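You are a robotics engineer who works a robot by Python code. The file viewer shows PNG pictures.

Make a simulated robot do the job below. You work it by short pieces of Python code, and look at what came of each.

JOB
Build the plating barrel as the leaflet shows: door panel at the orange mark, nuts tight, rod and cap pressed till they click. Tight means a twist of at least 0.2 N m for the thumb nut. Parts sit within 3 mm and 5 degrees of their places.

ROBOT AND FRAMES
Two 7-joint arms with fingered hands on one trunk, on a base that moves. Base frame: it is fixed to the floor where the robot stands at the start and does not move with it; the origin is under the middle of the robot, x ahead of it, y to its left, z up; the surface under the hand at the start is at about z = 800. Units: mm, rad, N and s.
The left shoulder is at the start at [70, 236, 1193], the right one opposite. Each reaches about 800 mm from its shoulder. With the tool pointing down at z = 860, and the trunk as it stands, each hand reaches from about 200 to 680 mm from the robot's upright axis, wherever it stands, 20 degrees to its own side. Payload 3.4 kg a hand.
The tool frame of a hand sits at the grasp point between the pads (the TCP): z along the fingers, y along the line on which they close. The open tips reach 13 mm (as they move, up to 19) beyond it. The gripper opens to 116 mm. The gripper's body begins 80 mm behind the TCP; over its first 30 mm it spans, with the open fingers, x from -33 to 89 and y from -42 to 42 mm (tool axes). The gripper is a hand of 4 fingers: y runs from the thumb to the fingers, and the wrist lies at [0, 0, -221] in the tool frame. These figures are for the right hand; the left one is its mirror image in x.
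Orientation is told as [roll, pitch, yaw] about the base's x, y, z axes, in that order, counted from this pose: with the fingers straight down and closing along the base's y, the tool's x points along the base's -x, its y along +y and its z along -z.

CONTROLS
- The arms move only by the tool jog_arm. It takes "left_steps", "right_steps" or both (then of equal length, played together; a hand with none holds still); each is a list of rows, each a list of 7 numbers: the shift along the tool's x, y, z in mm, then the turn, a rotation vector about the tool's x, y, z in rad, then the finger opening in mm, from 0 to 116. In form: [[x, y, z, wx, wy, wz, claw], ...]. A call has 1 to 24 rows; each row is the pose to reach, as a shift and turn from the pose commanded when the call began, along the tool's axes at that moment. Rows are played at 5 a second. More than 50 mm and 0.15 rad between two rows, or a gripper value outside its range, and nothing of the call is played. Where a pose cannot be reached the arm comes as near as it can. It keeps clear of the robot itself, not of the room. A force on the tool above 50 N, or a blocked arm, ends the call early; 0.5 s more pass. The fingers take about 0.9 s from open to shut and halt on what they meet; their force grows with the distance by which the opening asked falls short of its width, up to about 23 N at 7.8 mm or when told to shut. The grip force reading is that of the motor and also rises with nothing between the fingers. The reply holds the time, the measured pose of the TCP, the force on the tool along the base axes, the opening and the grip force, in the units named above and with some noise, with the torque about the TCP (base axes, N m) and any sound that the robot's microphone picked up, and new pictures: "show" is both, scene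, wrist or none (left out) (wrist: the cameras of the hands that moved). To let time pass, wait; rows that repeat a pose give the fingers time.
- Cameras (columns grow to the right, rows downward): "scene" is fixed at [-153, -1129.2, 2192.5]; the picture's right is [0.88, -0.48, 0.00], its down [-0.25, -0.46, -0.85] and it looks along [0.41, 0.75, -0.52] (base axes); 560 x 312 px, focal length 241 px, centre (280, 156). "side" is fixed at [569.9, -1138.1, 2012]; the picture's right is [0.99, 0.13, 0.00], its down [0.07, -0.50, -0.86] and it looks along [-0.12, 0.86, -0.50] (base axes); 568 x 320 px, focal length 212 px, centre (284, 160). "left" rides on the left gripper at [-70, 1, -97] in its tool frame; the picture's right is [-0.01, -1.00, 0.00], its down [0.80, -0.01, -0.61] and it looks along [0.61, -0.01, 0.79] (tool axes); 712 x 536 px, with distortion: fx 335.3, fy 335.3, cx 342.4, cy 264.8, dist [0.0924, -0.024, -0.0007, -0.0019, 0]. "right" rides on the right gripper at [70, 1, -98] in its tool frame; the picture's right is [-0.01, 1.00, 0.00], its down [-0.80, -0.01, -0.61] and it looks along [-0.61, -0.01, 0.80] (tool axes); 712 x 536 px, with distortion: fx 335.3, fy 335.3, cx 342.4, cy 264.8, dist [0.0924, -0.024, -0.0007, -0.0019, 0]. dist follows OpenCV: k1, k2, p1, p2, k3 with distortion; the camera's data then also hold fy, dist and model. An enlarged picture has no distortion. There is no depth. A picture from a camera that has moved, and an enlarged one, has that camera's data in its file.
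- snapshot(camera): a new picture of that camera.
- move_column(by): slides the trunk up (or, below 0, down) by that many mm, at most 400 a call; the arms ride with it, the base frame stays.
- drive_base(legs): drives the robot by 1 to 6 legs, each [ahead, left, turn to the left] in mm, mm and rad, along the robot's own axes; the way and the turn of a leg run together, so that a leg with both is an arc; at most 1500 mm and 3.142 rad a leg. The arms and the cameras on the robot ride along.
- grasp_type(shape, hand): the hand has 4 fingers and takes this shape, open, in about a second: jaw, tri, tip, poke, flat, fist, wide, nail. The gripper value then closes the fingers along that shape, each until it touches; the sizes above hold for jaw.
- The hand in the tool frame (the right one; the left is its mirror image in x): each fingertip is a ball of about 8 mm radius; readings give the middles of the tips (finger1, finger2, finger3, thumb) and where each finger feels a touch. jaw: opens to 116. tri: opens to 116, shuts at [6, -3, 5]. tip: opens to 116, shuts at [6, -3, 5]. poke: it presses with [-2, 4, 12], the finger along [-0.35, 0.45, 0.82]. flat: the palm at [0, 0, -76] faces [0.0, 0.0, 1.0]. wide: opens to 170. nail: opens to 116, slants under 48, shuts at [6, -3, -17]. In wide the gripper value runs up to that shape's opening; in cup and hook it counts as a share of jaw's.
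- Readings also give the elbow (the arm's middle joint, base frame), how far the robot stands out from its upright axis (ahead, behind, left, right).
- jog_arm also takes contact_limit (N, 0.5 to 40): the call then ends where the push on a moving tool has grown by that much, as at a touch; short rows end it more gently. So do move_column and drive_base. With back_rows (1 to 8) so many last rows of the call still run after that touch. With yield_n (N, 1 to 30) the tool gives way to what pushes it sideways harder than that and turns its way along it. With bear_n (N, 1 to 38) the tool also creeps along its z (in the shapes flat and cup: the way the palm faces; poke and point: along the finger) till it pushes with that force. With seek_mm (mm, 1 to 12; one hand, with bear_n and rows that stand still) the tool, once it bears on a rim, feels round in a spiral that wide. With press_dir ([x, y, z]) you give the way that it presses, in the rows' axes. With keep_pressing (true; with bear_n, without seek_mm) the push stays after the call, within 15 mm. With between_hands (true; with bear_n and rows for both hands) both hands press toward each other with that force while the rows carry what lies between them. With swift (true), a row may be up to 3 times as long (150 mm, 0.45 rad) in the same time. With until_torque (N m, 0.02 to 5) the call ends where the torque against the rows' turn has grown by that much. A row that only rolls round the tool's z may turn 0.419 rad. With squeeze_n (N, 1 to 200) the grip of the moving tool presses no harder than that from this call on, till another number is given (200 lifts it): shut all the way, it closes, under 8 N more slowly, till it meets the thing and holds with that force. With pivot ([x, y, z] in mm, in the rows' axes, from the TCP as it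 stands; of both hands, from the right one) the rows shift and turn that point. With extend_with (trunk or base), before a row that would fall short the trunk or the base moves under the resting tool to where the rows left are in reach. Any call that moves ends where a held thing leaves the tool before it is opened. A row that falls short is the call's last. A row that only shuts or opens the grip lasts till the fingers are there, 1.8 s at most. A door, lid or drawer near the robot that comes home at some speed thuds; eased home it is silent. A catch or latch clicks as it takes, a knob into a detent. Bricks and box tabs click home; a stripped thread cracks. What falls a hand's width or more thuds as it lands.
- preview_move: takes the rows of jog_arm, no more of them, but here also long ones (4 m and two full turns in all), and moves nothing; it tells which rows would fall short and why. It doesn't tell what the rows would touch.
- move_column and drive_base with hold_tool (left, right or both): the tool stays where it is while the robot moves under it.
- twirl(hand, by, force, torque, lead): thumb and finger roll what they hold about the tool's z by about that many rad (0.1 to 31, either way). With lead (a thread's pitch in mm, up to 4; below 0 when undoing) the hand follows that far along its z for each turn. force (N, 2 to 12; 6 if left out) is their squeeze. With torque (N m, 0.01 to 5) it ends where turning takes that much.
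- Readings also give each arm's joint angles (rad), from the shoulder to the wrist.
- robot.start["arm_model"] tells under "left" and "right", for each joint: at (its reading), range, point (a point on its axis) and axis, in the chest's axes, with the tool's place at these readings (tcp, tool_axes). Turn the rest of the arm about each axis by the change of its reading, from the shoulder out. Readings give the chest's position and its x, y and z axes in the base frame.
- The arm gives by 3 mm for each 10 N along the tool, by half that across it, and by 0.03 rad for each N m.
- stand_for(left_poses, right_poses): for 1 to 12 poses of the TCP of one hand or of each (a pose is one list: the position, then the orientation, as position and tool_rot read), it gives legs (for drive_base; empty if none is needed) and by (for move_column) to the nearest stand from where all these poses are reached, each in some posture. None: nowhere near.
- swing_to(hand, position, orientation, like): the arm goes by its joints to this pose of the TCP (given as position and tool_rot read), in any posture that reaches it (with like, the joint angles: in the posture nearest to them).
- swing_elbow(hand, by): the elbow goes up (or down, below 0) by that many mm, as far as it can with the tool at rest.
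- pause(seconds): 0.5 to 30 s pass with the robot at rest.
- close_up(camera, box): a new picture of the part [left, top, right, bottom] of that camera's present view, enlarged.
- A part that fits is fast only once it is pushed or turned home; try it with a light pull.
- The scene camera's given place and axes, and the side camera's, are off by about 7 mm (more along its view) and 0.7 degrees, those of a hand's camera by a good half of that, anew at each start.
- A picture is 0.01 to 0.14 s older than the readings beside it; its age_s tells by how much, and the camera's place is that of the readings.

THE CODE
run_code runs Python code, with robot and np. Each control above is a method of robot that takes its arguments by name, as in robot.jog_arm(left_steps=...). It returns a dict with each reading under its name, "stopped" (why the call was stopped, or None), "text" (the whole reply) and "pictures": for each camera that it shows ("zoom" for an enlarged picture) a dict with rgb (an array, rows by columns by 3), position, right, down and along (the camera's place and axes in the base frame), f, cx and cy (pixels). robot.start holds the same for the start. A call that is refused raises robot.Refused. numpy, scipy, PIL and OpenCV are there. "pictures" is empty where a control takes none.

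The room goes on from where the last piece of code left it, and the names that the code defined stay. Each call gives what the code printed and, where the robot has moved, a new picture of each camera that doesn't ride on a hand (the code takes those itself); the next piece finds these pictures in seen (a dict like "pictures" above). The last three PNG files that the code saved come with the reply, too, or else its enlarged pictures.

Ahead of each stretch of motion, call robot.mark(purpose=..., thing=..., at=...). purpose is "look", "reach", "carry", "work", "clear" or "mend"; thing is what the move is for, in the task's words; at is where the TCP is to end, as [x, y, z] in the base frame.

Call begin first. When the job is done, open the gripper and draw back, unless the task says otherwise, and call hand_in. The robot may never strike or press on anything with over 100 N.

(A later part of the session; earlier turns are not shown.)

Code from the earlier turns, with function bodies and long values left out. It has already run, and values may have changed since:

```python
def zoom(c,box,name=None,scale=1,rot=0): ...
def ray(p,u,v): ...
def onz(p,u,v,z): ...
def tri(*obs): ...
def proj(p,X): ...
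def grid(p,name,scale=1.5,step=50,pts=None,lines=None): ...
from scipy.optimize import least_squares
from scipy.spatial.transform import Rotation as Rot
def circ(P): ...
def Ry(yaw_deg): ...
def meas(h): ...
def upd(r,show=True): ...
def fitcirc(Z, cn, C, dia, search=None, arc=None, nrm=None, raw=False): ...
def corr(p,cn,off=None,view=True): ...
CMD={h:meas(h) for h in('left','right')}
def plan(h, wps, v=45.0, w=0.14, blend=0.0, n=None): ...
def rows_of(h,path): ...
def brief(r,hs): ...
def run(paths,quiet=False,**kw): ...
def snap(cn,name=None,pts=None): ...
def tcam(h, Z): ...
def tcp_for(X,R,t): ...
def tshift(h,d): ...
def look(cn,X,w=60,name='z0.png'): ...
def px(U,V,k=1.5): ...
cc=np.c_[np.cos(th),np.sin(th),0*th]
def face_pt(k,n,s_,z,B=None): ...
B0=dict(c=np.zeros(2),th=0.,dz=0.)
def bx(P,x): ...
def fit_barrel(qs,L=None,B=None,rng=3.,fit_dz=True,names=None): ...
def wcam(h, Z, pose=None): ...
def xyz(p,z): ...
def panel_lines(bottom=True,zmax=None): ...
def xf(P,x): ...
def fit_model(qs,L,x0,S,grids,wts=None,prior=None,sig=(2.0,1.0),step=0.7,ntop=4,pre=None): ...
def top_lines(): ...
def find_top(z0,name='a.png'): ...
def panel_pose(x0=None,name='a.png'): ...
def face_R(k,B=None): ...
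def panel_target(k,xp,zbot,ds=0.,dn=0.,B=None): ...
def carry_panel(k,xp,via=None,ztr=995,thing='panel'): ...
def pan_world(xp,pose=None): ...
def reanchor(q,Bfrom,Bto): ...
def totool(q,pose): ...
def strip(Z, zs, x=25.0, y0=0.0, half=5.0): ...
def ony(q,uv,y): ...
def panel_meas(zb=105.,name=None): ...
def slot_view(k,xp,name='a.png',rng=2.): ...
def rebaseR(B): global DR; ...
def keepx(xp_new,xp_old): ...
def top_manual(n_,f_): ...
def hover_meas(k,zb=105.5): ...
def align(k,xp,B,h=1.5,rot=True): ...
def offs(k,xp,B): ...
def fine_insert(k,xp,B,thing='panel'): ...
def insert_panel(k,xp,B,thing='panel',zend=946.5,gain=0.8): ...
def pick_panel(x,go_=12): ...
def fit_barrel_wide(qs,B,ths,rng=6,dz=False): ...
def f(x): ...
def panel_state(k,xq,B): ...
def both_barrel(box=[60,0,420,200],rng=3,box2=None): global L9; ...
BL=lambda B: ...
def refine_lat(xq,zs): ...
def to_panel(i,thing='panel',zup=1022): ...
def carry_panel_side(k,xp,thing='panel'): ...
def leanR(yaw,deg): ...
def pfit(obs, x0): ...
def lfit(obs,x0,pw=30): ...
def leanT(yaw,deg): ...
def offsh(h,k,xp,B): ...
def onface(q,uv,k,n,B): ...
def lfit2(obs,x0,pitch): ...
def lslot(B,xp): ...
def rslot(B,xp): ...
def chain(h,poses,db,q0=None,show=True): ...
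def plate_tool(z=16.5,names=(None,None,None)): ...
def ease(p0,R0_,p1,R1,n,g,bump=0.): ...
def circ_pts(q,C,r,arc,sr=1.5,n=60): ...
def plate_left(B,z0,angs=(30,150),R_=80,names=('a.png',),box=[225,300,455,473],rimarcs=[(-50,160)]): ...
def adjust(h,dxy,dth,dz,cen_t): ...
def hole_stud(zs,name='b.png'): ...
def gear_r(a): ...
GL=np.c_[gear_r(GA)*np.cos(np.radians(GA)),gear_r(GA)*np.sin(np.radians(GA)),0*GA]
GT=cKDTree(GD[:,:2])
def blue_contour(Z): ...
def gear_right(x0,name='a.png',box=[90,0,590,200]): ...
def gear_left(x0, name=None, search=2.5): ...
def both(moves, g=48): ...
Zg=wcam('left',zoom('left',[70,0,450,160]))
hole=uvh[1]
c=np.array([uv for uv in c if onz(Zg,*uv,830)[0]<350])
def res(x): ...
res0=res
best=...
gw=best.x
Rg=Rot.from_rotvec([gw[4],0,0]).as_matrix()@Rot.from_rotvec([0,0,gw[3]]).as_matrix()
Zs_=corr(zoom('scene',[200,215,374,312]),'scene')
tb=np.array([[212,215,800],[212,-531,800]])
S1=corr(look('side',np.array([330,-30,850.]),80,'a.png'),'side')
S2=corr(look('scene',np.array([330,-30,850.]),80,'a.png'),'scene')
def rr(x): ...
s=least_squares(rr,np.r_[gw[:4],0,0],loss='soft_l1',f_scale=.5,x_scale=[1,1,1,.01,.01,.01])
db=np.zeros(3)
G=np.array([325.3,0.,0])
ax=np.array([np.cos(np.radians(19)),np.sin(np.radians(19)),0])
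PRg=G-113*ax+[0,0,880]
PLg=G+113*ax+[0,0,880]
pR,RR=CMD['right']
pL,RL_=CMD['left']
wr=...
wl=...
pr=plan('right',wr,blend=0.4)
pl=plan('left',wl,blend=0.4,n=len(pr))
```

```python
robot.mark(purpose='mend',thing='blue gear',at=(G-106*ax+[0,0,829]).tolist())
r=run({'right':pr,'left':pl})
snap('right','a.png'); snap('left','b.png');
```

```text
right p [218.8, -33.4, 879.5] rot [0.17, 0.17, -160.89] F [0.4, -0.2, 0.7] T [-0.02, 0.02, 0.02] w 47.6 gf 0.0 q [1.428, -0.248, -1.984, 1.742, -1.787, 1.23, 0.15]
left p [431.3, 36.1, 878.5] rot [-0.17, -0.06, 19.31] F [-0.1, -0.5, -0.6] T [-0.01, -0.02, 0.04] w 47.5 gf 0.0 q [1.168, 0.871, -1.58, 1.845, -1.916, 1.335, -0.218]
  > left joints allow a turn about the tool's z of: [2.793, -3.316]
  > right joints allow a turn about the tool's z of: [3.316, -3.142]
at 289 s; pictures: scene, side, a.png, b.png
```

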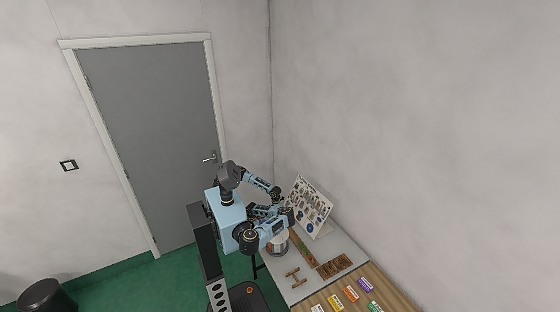

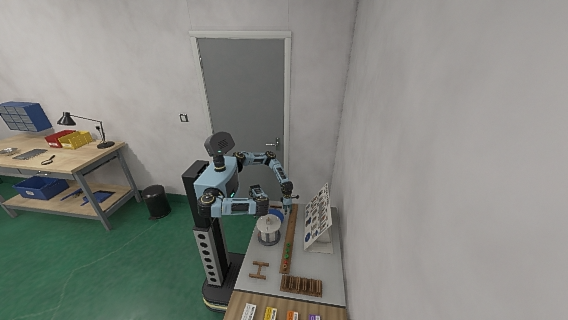

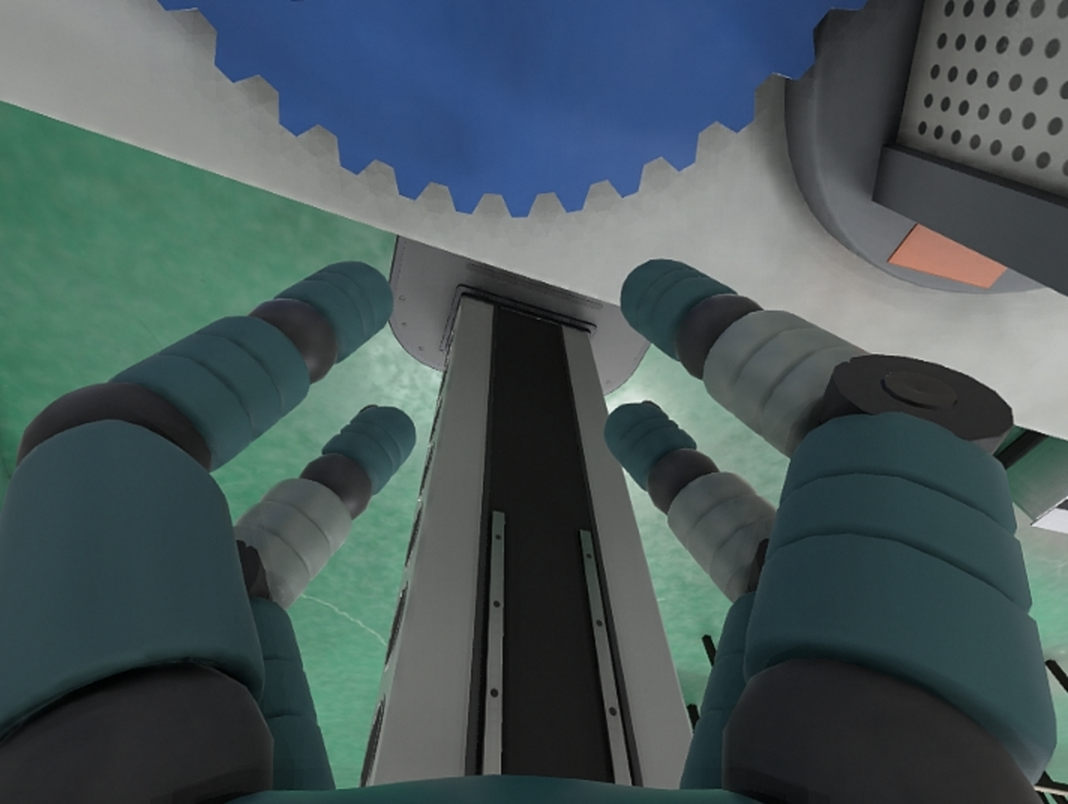

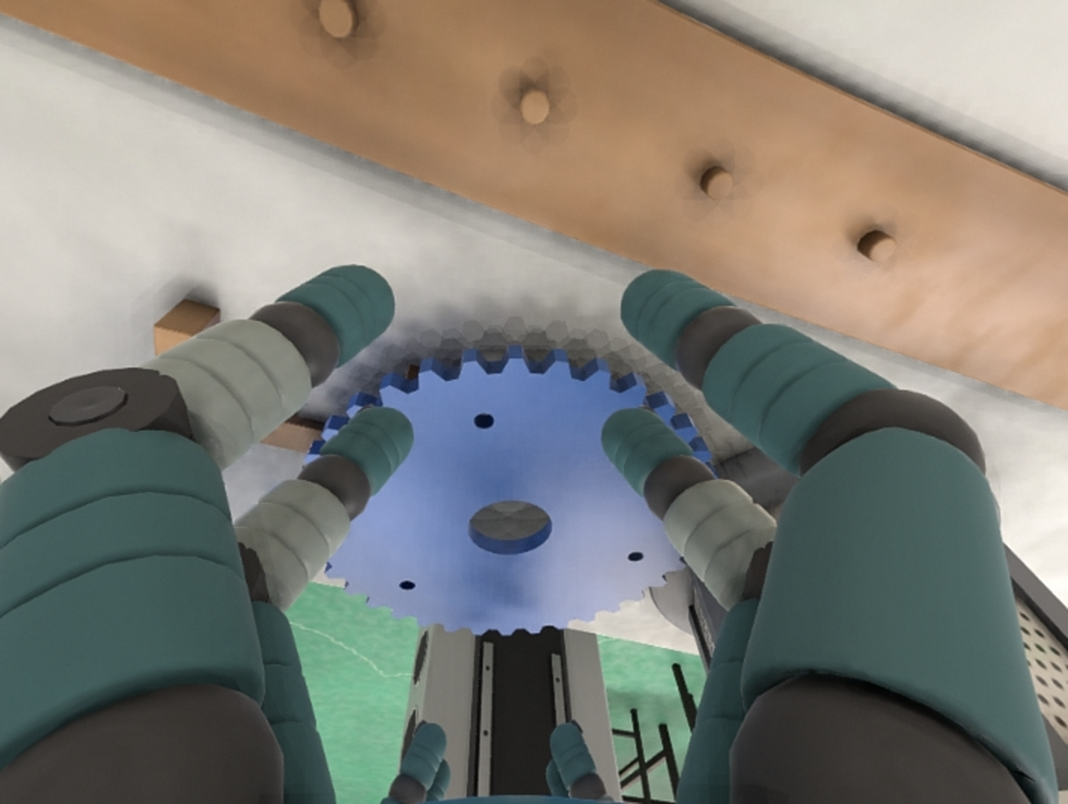

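```python
q=tcam('left',snap('left')); c0=onz(q,*px(510,526),47); h0=onz(q,*px(484,421),47); a0=np.arctan2(*(h0-c0)[1::-1]); print(c0,np.degrees(a0))
gl=gear_left(np.r_[c0,a0,0,0],search=3.5); gl=gear_left(gl,search=1.)
pL,RL_=CMD['left']; Cw=pL+RL_@gl[:3]; nw=RL_@Rot.from_rotvec([gl[4],gl[5],0]).apply([0,0,-1]); print('world',Cw,nw)
pR,RR=CMD['right']; g0=RR.T@(Cw-pR); nr=RR.T@nw; print(g0,nr)
def gear_right2(x0,tilt,name='a.png',box=[60,0,620,200]):
    Z=tcam('right',zoom('right',box)); c=blue_contour(Z)[::3]; Rm_=Rot.from_rotvec([tilt[0],tilt[1],0]).as_matrix(); n_=Rm_[:,2]; o=Z['position']; D=np.array([ray(Z,u,v)[1] for u,v in c])
    def res(x):
        P=(o+D*(((x[:3]-o)@n_)/(D@n_))[:,None]-x[:3])@Rm_; a=-x[3]; P=P[:,:2]@np.array([[np.cos(a),np.sin(a)],[-np.sin(a),np.cos(a)]]); return GT.query(P)[0]
    s=min((least_squares(res,x0+[0,0,0,d],loss='soft_l1',f_scale=.3,x_scale=[1,1,1,.01],bounds=(x0-[8,8,8,.2],x0+[8,8,8,.2])) for d in np.radians([-3,0,3])),key=lambda s:s.cost); x=s.x
    print('gear in right tool',x[:3],'tooth at %.2f'%np.degrees(x[3]),'res %.2f'%np.median(s.fun)); return x
tr=np.array([nr[1],-nr[0]]); gr=gear_right2(np.r_[g0,np.radians(181)],tr)
for uv in [(535,106),(717,182)]: print('peg',onz(wcam('left',snap('left')),*px(*uv),817))
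```

```text
[109.4   -1.43  47.  ] 170.48881842663675
gear in left tool [112.8   -1.56  48.13] far hole at 170.85 tilt [-1.77 -0.5 ] res 1.56 [0.04, 0.05, 0.05, 0.22]
gear in left tool [112.81  -1.56  48.15] far hole at 170.85 tilt [-1.76 -0.47] res 1.46 [0.05, 0.05, 0.05, 0.22]
world [325.99  -1.41 831.85] [ 0.   -0.03  1.  ]
[113.19   1.56  48.15] [-0.01  0.03 -1.  ]
gear in right tool [110.64   4.84  49.37] tooth at 180.80 res 0.23
peg [479.23  45.36 817.  ]
peg [478.89 -11.93 817.  ]
at 289 s; pictures: 856_zoom.png, 858_zoom.png, 859_zoom.png
```

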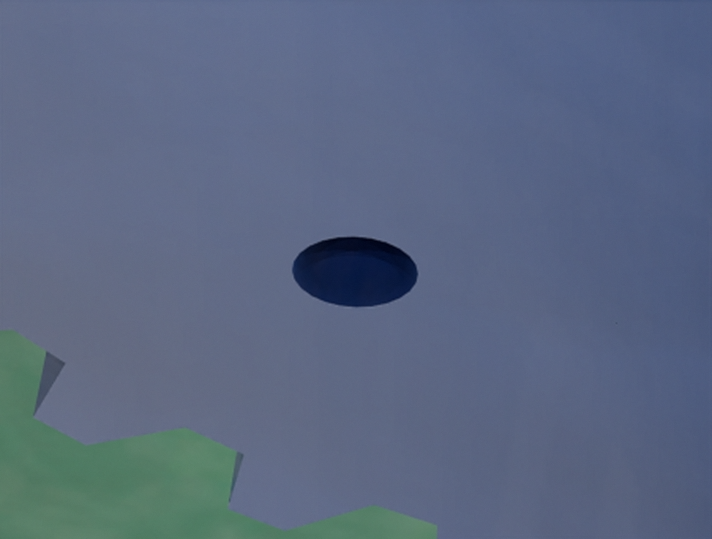

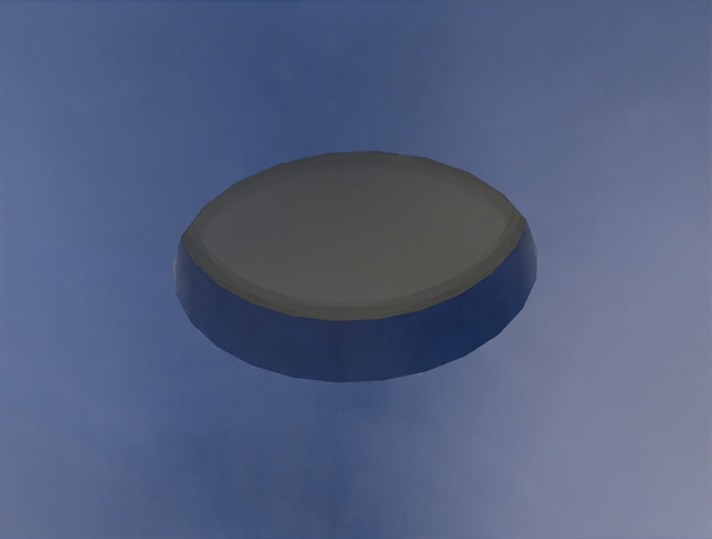

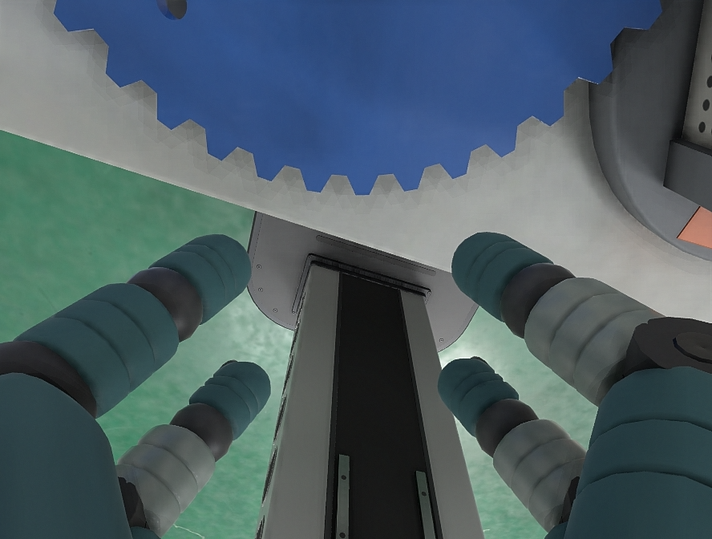

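```python
pL,RL_=CMD['left']; pR,RR=CMD['right']
RLn=RL_@Rot.from_rotvec([gl[4],gl[5],0]).as_matrix(); RRn=RR@Rot.from_rotvec([tr[0],tr[1],0]).as_matrix()
print(RLn[:,2],RRn[:,2],nw)
tL=tcp_for(pL+RL_@gl[:3],RLn,np.array([111.5,0,-2.0])); tR=tcp_for(pR+RR@gr[:3],RRn,np.array([111.5,0.4,-2.5])); print(tL,tR)
us=(.35,.7,.92,1)
r=run({'right':[(xyz(tR,pR[2]+(tR[2]-pR[2])*u),RRn,48) for u in us],'left':[(xyz(tL,pL[2]+(tL[2]-pL[2])*u),RLn,48) for u in us]})
gl=gear_left(np.array([111.5,0,-2,gl[3],0,0]),search=3.); gr=gear_right2(np.array([111.5,0.4,-2.5,gr[3]]),(0,0),box=[0,0,712,215])
snap('right','a.png'); snap('left','b.png');
```

```text
[-0.    0.03 -1.  ] [-0.    0.03 -1.  ] [ 0.   -0.03  1.  ]
[431.41  34.94 830.77] [219.08 -41.17 827.23]
right p [219.1, -38.9, 827.2] rot [-1.6, 0.63, -160.89] F [0.4, 0.4, 0.2] T [-0.01, -0.04, -0.02] w 47.6 gf 0.0 q [1.295, -0.218, -2.068, 1.682, -1.929, 1.161, 0.136]
left p [431.9, 34.3, 828.7] rot [1.6, -0.4, 19.31] F [-0.8, 0.8, 0.3] T [-0.01, -0.03, -0.02] w 47.5 gf 0.1 q [1.127, 0.791, -1.658, 1.731, -1.979, 1.262, -0.204]
  > left joints allow a turn about the tool's z of: [2.793, -3.316]
  > right joints allow a turn about the tool's z of: [3.491, -3.142]
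gear in left tool [112.22   0.76  -1.51] far hole at 170.87 tilt [ 0.05 -0.14] res 0.38 [0.0, 0.0, 0.0, 0.05]
gear in right tool [112.97  -0.41  -2.78] tooth at 180.78 res 0.21
at 290 s; pictures: scene, side, a.png, b.png
```

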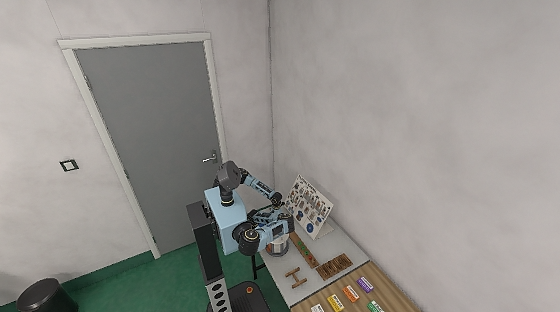

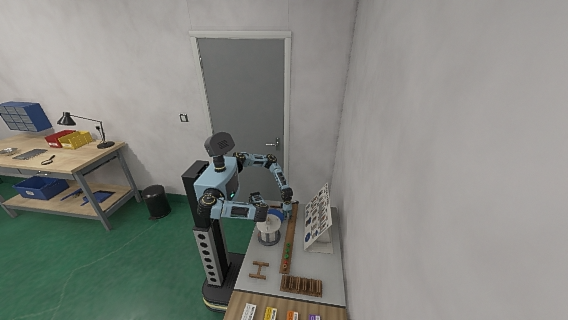

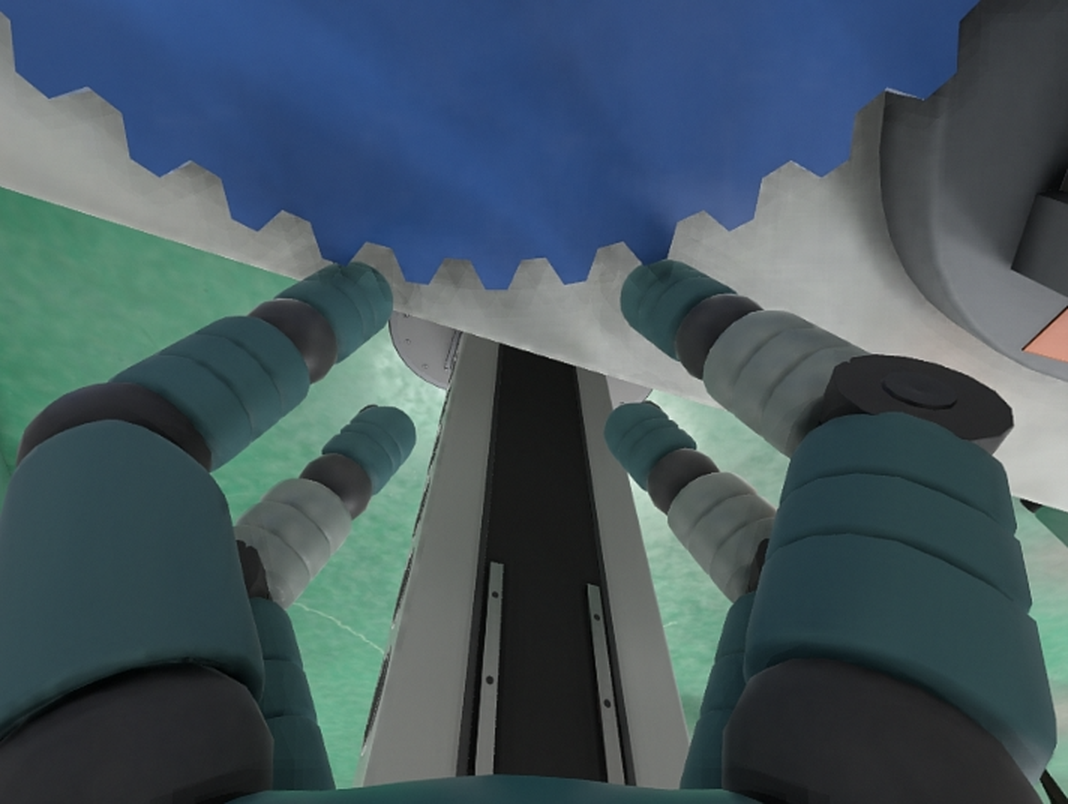

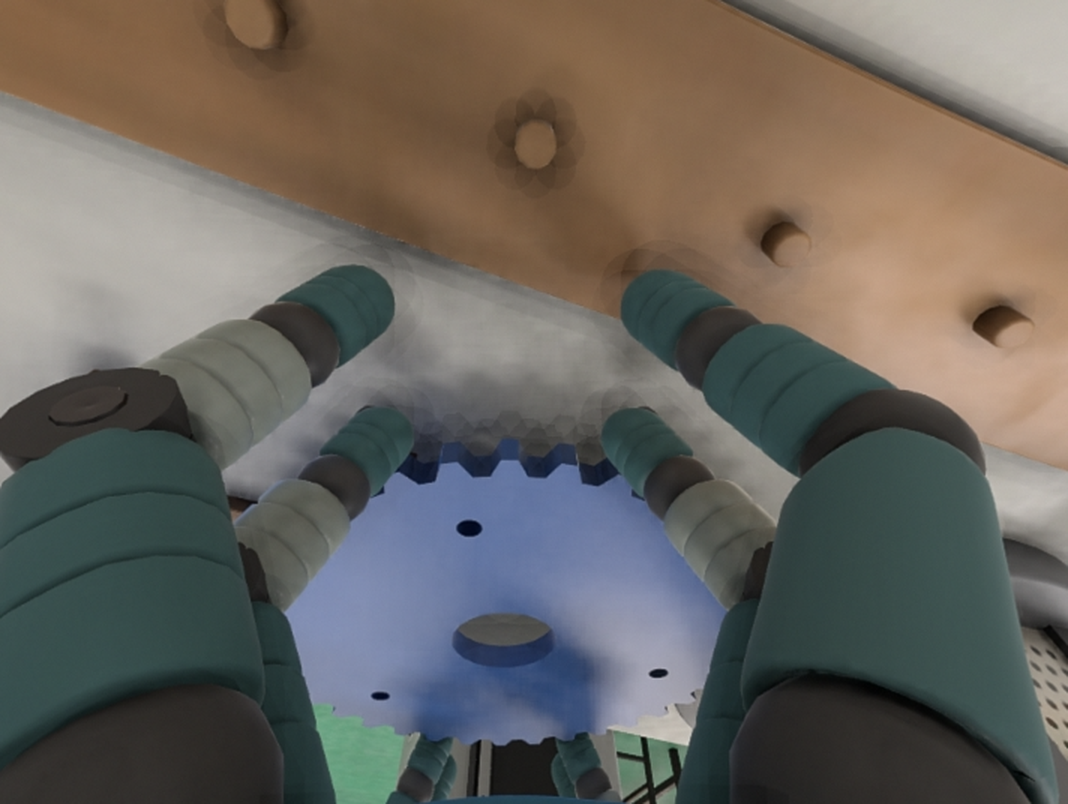

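```python
pR,RR=CMD['right']; pL,RL_=CMD['left']
r=run({'right':[(tshift('right',[0,-0.7,0]),RR,48)]*8,'left':[(tshift('left',[0,0.7,0.6]),RL_,48)]*8},bear_n=16,between_hands=True)
gl=gear_left(gl+[-7.5,-0.5,-0.5,0,0,0],search=3.); gr=gear_right2(gr+[-7,0.5,0,0],(0,0),box=[0,0,712,215])
def both(moves,g=48):
    pR,RR=CMD['right']; pL,RL_=CMD['left']; C=(pR+pL)/2; out={'right':[],'left':[]}
    for d,a in moves:
        Rz=Rot.from_rotvec(np.radians([0,0,a] if np.isscalar(a) else a)).as_matrix()
        out['right'].append((C+d+Rz@(pR-C),Rz@RR,g)); out['left'].append((C+d+Rz@(pL-C),Rz@RL_,g))
    return out
if len([l for l in r['text'].split('\n') if 'touch' in l])==2:
    robot.mark(purpose='mend',thing='blue gear',at=[237,-203,944])
    pe=np.array([-0.33,0.945,0])
    r=run(both([(pe*s_+[0,0,z],[-1.7*u,0,0]) for s_,z,u in [(0.3,1,0),(1.5,4,.1),(4,9,.3),(8,16,.6),(12,24,.9),(15,30,1)]]),bear_n=16,between_hands=True)
    gl=gear_left(gl); gr=gear_right2(gr,(0,0),box=[0,0,712,215])
snap('right','a.png'); snap('left','b.png');
```

```text
right p [225.2, -36.5, 826.5] rot [-1.55, 0.11, -161.17] F [-13.5, -8.3, 0.1] T [-0.04, 0.05, -0.29] w 49.2 gf 0.0 q [1.292, -0.222, -2.059, 1.649, -1.908, 1.161, 0.106]
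left p [425.5, 33.9, 828.5] rot [1.43, -1.03, 18.85] F [14.7, 8.1, 0.2] T [-0.01, -0.11, -0.32] w 47.3 gf 0.1 q [1.122, 0.805, -1.662, 1.772, -2.004, 1.262, -0.18]
  > left_mean force: [12.29, 6.45, 0.19]
  > left_touch: [-, [23.9, 33.0, 4.5], [23.8, -30.2, 4.9], -]
  > right_mean force: [-11.95, -6.31, 0.49]
  > right_touch: [[23.6, 32.9, 3.2], -, -, [24.3, -29.3, 3.7]]
  > left joints allow a turn about the tool's z of: [2.793, -3.316]
  > right joints allow a turn about the tool's z of: [3.491, -3.142]
gear in left tool [104.35  -0.61  -2.25] far hole at 168.91 tilt [-0.04  0.44] res 0.22 [0.0, 0.01, 0.01, 0.09]
gear in right tool [106.    -0.83  -3.72] tooth at 178.74 res 0.36
right p [221.5, -21.1, 855.6] rot [-0.06, -0.52, -161.12] F [-15.8, -8.7, -1.2] T [-0.03, 0.06, -0.31] w 48.4 gf 0.0 q [1.33, -0.269, -1.99, 1.646, -1.838, 1.243, 0.106]
left p [421.2, 47.8, 857.8] rot [0.06, -0.46, 19.02] F [15.2, 8.7, -0.4] T [0.04, -0.08, -0.3] w 47.9 gf 0.1 q [1.154, 0.904, -1.63, 1.869, -1.955, 1.286, -0.208]
  > left_touch: [-, [23.6, 31.6, 2.8], [23.7, -30.5, 5.7], -]
  > right_touch: [[23.9, 32.9, 2.5], -, -, [23.8, -29.8, 4.8]]
  > left joints allow a turn about the tool's z of: [2.793, -3.316]
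  > right joints allow a turn about the tool's z of: [3.316, -3.142]
gear in left tool [104.43  -0.88  -2.15] far hole at 168.96 tilt [-0.31  0.26] res 0.5 [0.0, 0.01, 0.01, 0.07]
gear in right tool [105.74  -0.84  -3.63] tooth at 178.69 res 0.45
at 294 s; pictures: scene, side, a.png, b.png
```

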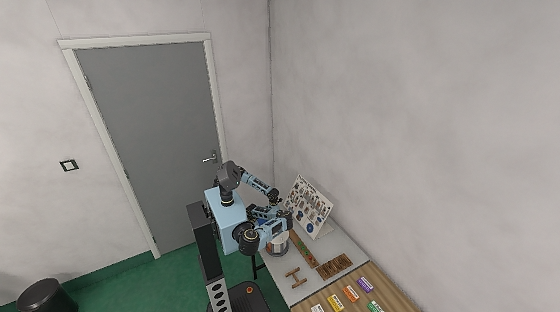

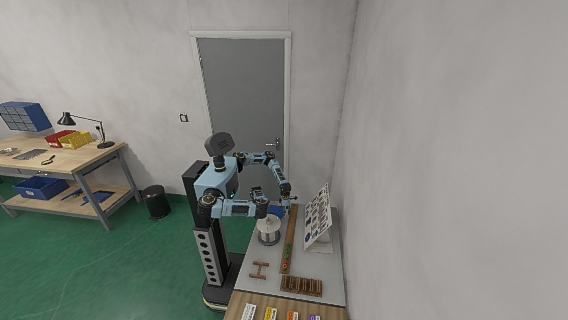

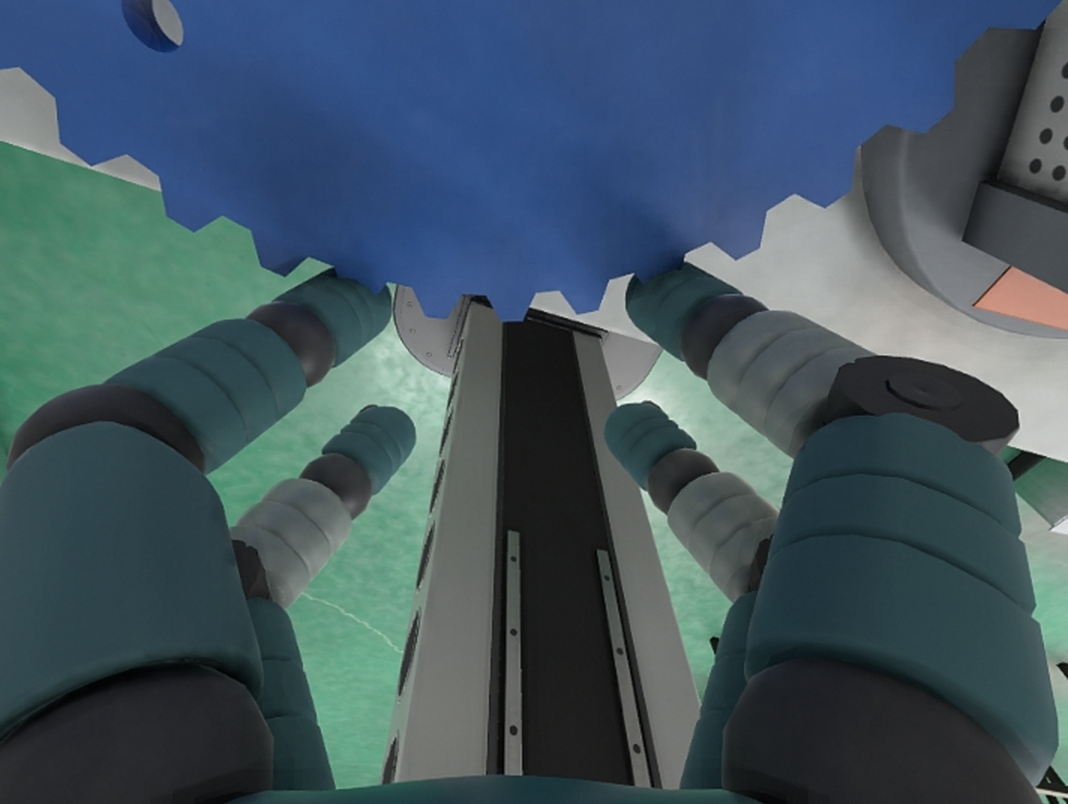

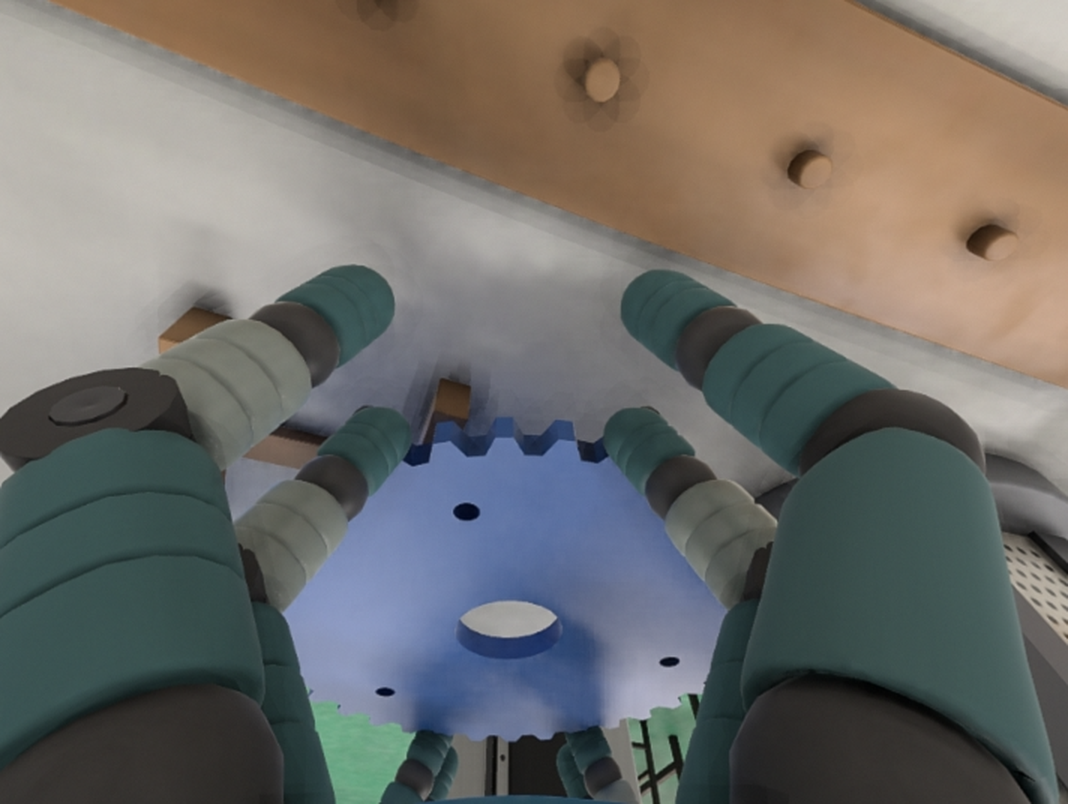

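```python
Zs_=corr(zoom('scene',[215,255,295,312],'a.png',2),'scene'); Zd=corr(zoom('side',[190,260,280,320],'b.png',2),'side')
```

```text
at 294 s; pictures: a.png, b.png
```

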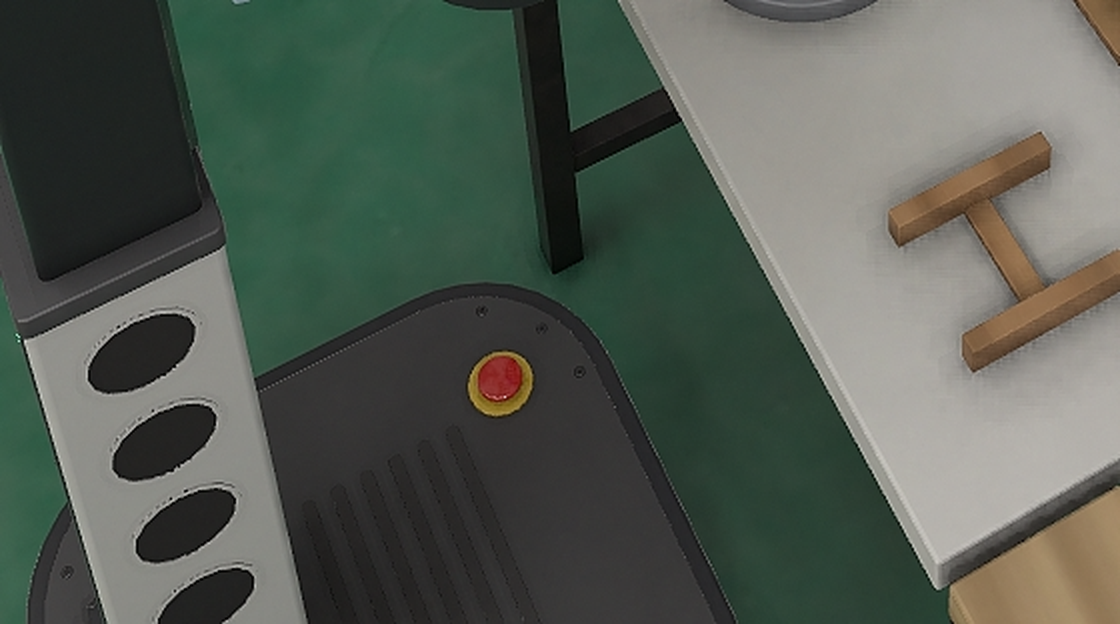

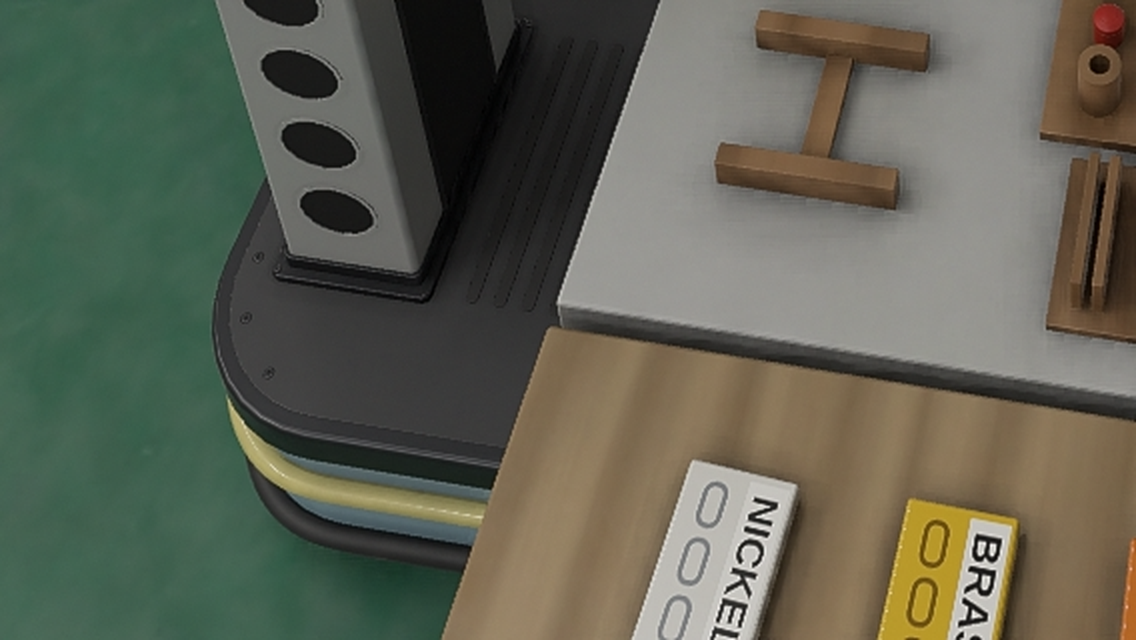

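```python
print('leg',onz(Zs_,*px(555,273,2),0),onz(Zs_,*px(583,260,2),0))
print('screw',tri((Zs_,*px(68,572,2)),(Zd,*px(258,257,2))))
for z in (200,260,320): print(z,'front',onz(Zs_,*px(670,490,2),z),'left',onz(Zs_,*px(330,345,2),z),'rear',onz(Zd,*px(250,210,2),z),'right',onz(Zd,*px(420,462,2),z))
```

```text
leg [252.26 173.87   0.  ] [278.39 172.85   0.  ]
screw (array([-162.79, -220.67,  409.14]), [105.48, 105.48])
200 front [ 222.28 -138.91  200.  ] left [ 39.73  86.72 200.  ] rear [-238.61 -197.51  200.  ] right [ -29.13 -355.97  200.  ]
260 front [ 210.87 -168.62  260.  ] left [ 33.81  50.23 260.  ] rear [-211.95 -228.84  260.  ] right [  -9.38 -382.08  260.  ]
320 front [ 199.47 -198.33  320.  ] left [ 27.89  13.74 320.  ] rear [-185.29 -260.17  320.  ] right [  10.36 -408.18  320.  ]
at 294 s; pictures: none, as the robot has not moved
```

```python
P_=both([(np.array([16.5,5,12])*u,2.6*u) for u in (.06,.2,.38,.56,.74,.9,1)])
P_['left']=[(p+0.5*pe,R,g) for p,R,g in P_['left']]; P_['right']=[(p-0.5*pe,R,g) for p,R,g in P_['right']]
r=run(P_,bear_n=16,between_hands=True)
gl=gear_left(gl)
if len([l for l in r['text'].split('\n') if 'touch' in l])==2:
    r=robot.move_column(by=130); upd(r,False); brief(r,['right','left']); CMD['right']=meas('right'); CMD['left']=meas('left'); print(r['trunk travel left (down, up)'])
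    gl=gear_left(gl); gr=gear_right2(gr,(0,0),box=[0,0,712,215])
snap('right','a.png'); snap('left','b.png');
```

```text
right p [239.3, -20.8, 869.0] rot [0.29, -0.57, -158.37] F [-14.2, -7.4, -0.5] T [-0.05, 0.06, -0.13] w 48.1 gf 0.1 q [1.361, -0.253, -1.958, 1.628, -1.798, 1.26, 0.009]
left p [436.1, 57.7, 869.2] rot [-0.17, -0.63, 21.66] F [14.9, 7.5, 0.0] T [0.04, -0.07, -0.26] w 47.9 gf 0.1 q [1.173, 0.918, -1.604, 1.838, -1.916, 1.3, -0.22]
  > left_touch: [-, [23.8, 32.2, 3.4], [23.4, -30.9, 4.3], -]
  > right_touch: [[24.4, 31.7, 4.4], -, -, [24.1, -31.0, 5.3]]
  > left joints allow a turn about the tool's z of: [2.793, -3.316]
  > right joints allow a turn about the tool's z of: [3.316, -2.967]
gear in left tool [104.55  -1.27  -2.22] far hole at 168.87 tilt [-0.13  0.29] res 0.53 [0.0, 0.01, 0.0, 0.08]
right p [238.7, -22.3, 998.3] rot [-0.23, -0.63, -158.42] F [-13.7, -7.1, -0.7] T [-0.03, 0.1, -0.05] w 48.2 gf 0.0 q [1.36, -0.244, -1.957, 1.634, -1.799, 1.255, 0.003]
left p [433.6, 58.5, 1000.8] rot [-0.17, -0.63, 21.72] F [13.6, 6.5, -0.8] T [0.03, -0.09, -0.21] w 47.4 gf 0.0 q [1.171, 0.916, -1.6, 1.838, -1.918, 1.302, -0.218]
  > left_touch: [-, [24.3, 32.4, 3.0], [24.5, -30.2, 4.4], -]
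  > right_touch: [[23.4, 32.0, 3.4], -, -, [24.2, -30.7, 4.6]]
[-892.0, 48.0]
gear in left tool [104.56  -1.37  -2.25] far hole at 168.80 tilt [-0.1   0.36] res 0.51 [0.0, 0.01, 0.01, 0.07]
gear in right tool [105.87  -1.36  -3.32] tooth at 178.59 res 0.49
at 298 s; pictures: scene, side, a.png, b.png
```

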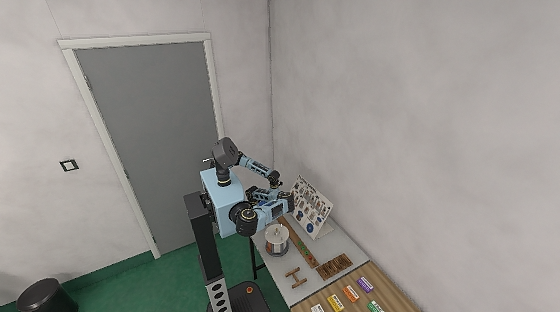

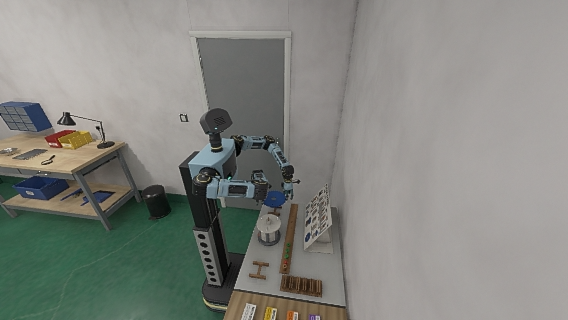

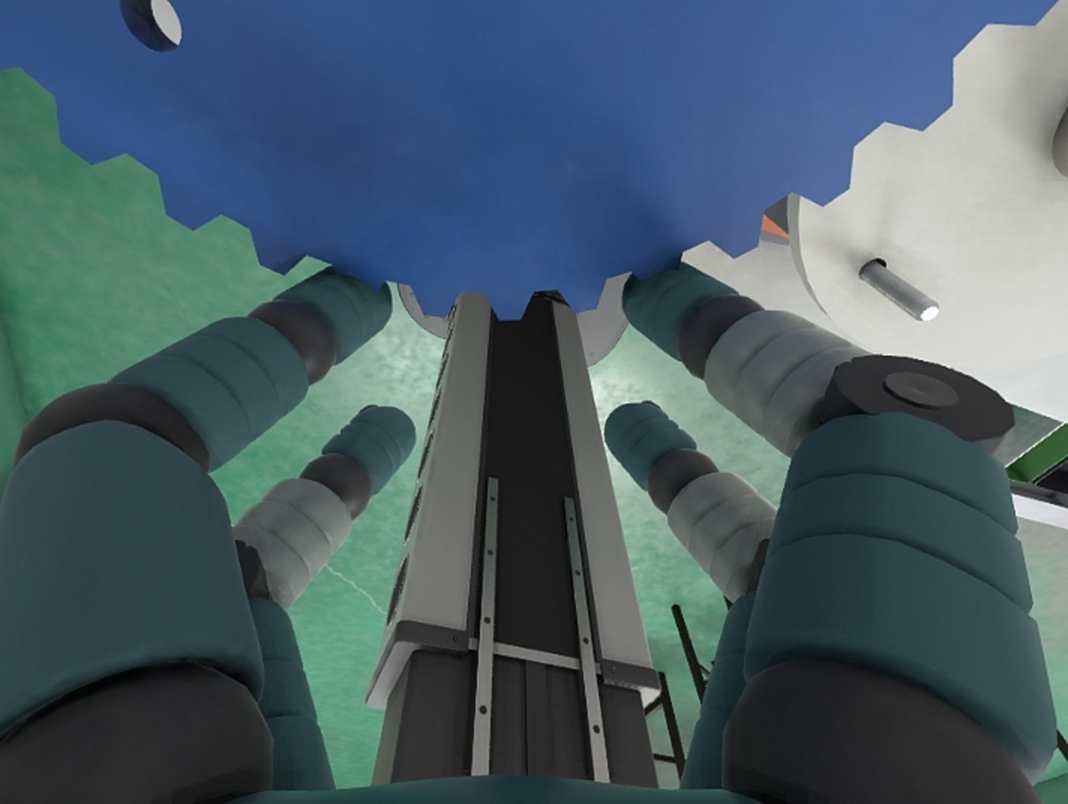

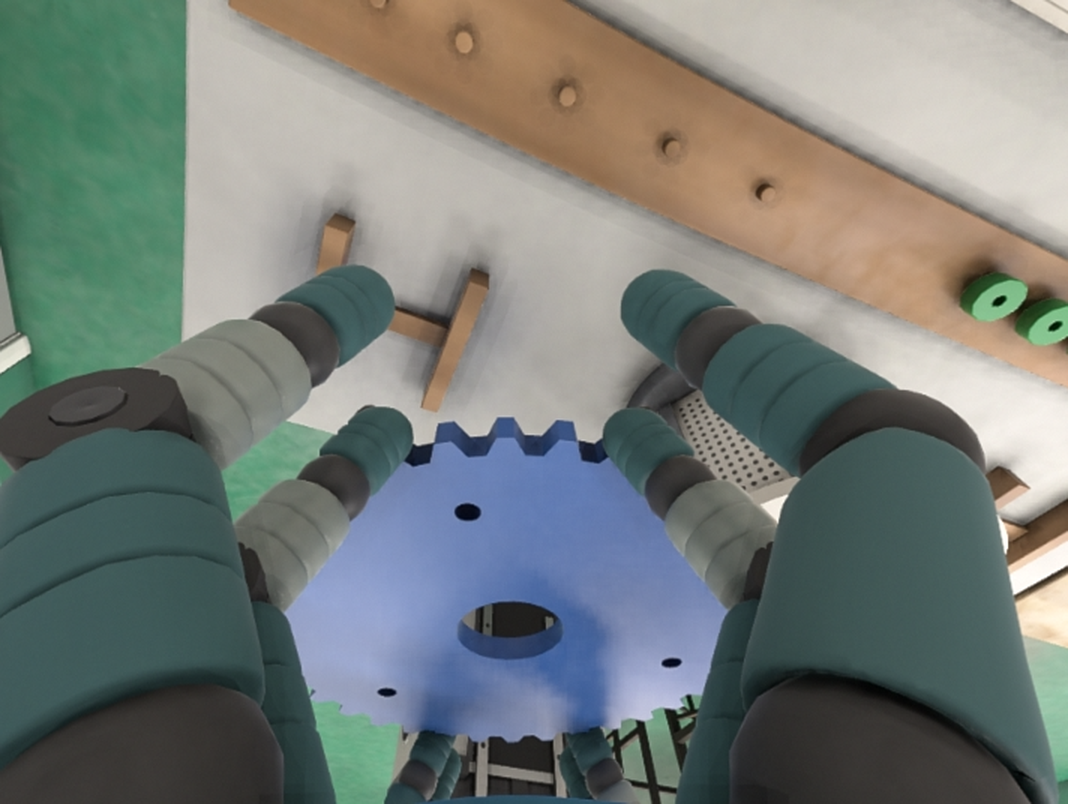

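```python
r=robot.drive_base(legs=[[-3.7,-177.6,0]]); upd(r,False); brief(r,['right','left']); CMD['right']=meas('right'); CMD['left']=meas('left'); print(r['robot x, y, heading'])
snap('right','a.png'); snap('left','b.png');
```

```text
right p [234.5, -200.2, 1000.2] rot [-0.11, -0.63, -158.54] F [-14.8, -8.2, -1.2] T [-0.05, 0.11, -0.04] w 48.2 gf 0.1 q [1.361, -0.244, -1.957, 1.634, -1.799, 1.257, 0.007]
left p [430.2, -120.6, 1000.0] rot [-0.17, -0.63, 21.72] F [12.8, 7.5, -0.2] T [0.01, -0.1, -0.22] w 47.2 gf 0.0 q [1.171, 0.918, -1.6, 1.838, -1.918, 1.302, -0.218]
  > left_touch: [-, [24.3, 31.4, 3.1], [23.3, -29.8, 4.8], -]
  > right_touch: [[23.6, 31.0, 2.8], -, -, [23.8, -31.0, 4.2]]
[-5.9, -332.9, 0.005]
at 301 s; pictures: scene, side, a.png, b.png
```

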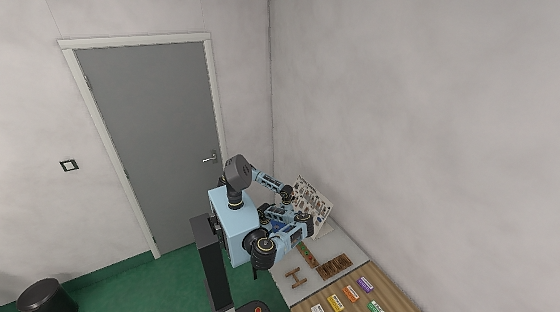

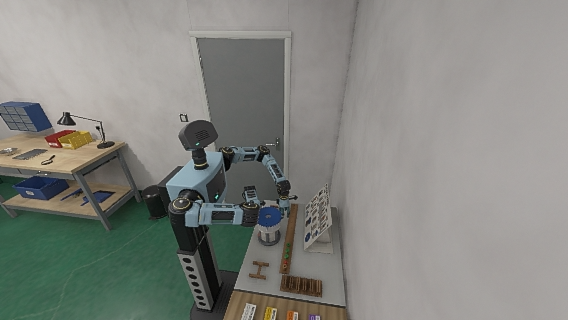

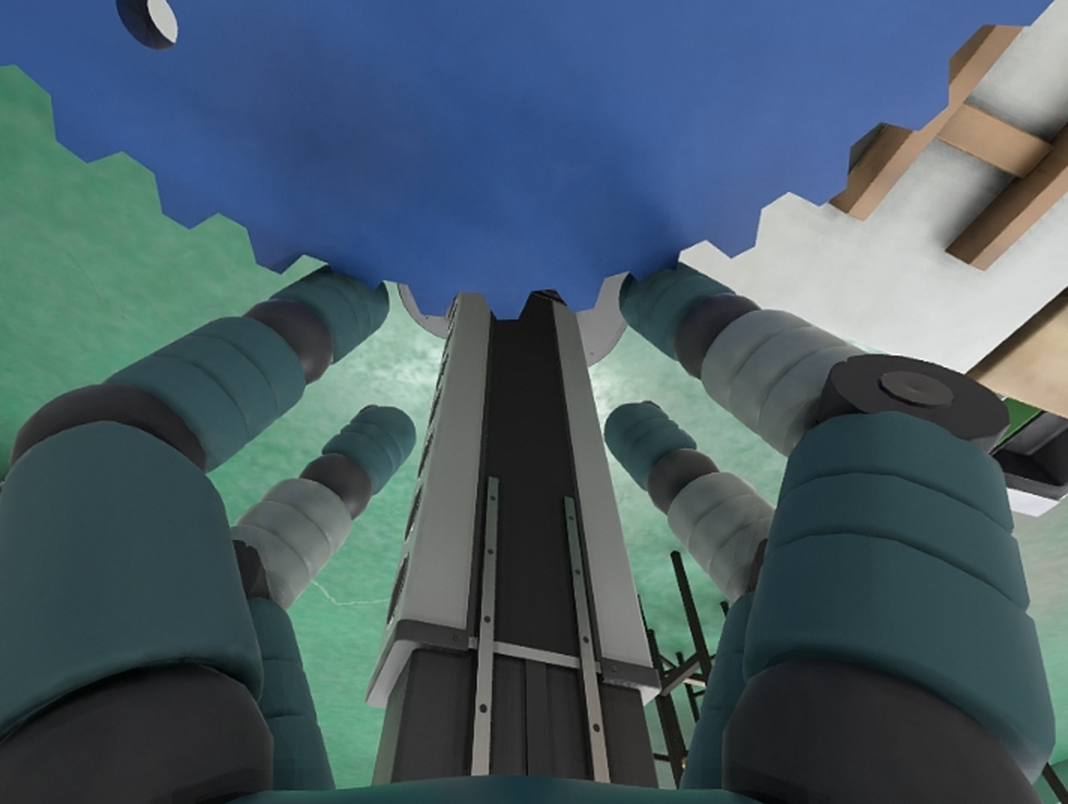

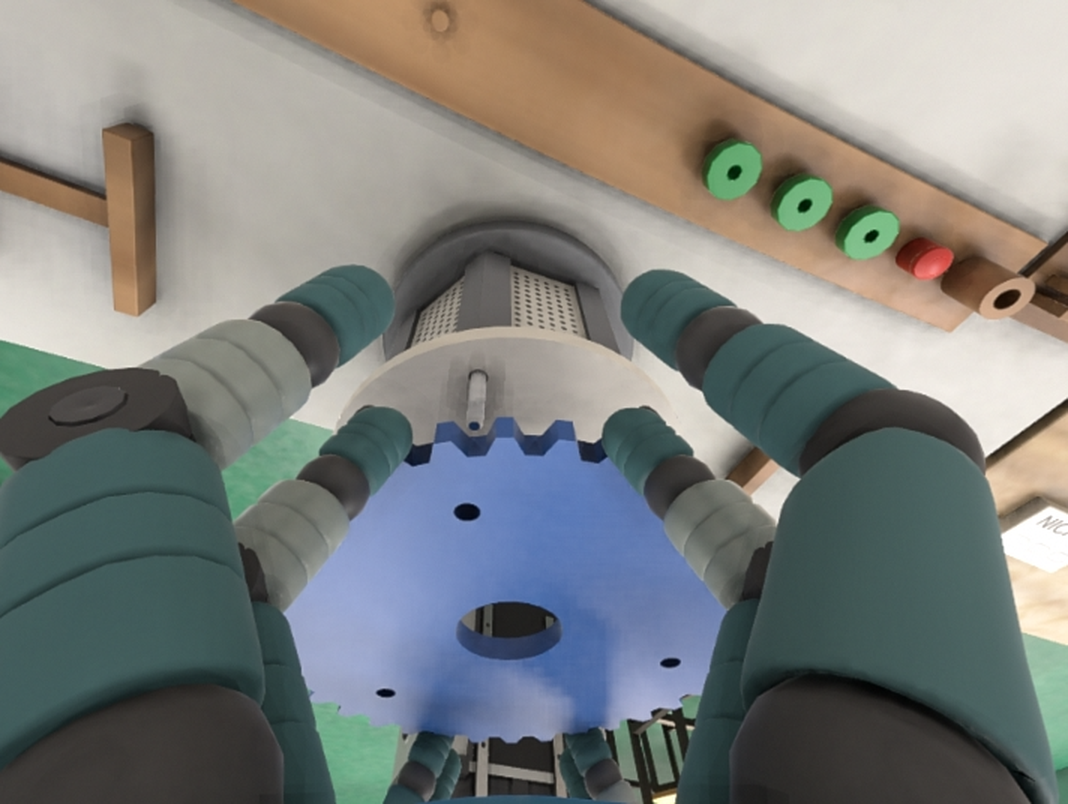

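```python
gl=gear_left(gl)
pL,RL_=CMD['left']
Zs1=wcam('left',zoom('left',[285,235,365,295],'a.png',1.5))
X=onz(wcam('left',snap('left')),*px(474,426),965.2); uv,Cs,dd,e=fitcirc(Zs1,'left',X,4.0,1.0,raw=True); print('stud top',Cs,dd,e)
def gear_world(gl):
    pL,RL_=CMD['left']; Rm_=Rot.from_rotvec([gl[4],gl[5],0]).as_matrix()
    return pL+RL_@gl[:3],[pL+RL_@(gl[:3]+Rm_@(63.5*np.array([np.cos(gl[3]+a),np.sin(gl[3]+a),0]))) for a in np.radians([0,120,240])]
Cg,Hg=gear_world(gl); print(Cg,np.round(Hg,2),np.degrees(np.arctan2(*(Hg[0]-Cg)[1::-1])))
Zb=wcam('left',zoom('left',[220,130,460,311]))
B1=dict(c=np.array([333.2,-159.5]),th=np.radians(2.7),dz=0.)
Lb_=[np.array([face_pt(k,60.4,s_,z,B0) for z in (822,895)]) for k,s_ in [(0,34.87),(0,20),(0,-20),(1,-20),(0,-34.87)]]+[np.array([face_pt(0,60.4,s_,820.6,B0) for s_ in (20,34.87)]),np.array([face_pt(1,60.4,s_,820.6,B0) for s_ in (-20,-34.87)]),np.array([face_pt(0,60.4,s_,820.6,B0) for s_ in (-20,-34.87)])]
B1=fit_barrel([Zb],L=Lb_,B=B1,rng=4,fit_dz=False)
rim=circ_pts(Zb,np.r_[B1['c'],937.6],80,(-15,60),2.0); print('plate',circ(np.array([onz(Zb,*u,937.6) for u in rim])) if False else '')
grid(Zb,'b.png',1.5,0,lines=[bx(l,[*B1['c'],B1['th'],0]) for l in Lb_]+[np.r_[B1['c'],937.6]+80*cc],pts=np.array([face_pt(0,55,31.75,965.2,B1),face_pt(0,55,31.75,937.6,B1)]))
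```

```text
gear in left tool [104.53  -1.06  -2.35] far hole at 168.91 tilt [-0.26  0.47] res 0.64 [0.0, 0.01, 0.01, 0.12]
stud top [ 387.88 -125.63  965.2 ] 3.919777665844372 0.0021569284670548416
[ 333.46 -160.26 1001.2 ] [[ 386.83 -125.86 1001.4 ]
 [ 336.56 -223.68 1001.05]
 [ 276.98 -131.24 1001.16]] 32.80544204642654
barrel c [ 334.6  -160.32] th 2.86 dz 0.00 score 1157 (off: 620)
plate
at 301 s; pictures: a.png, b.png
```

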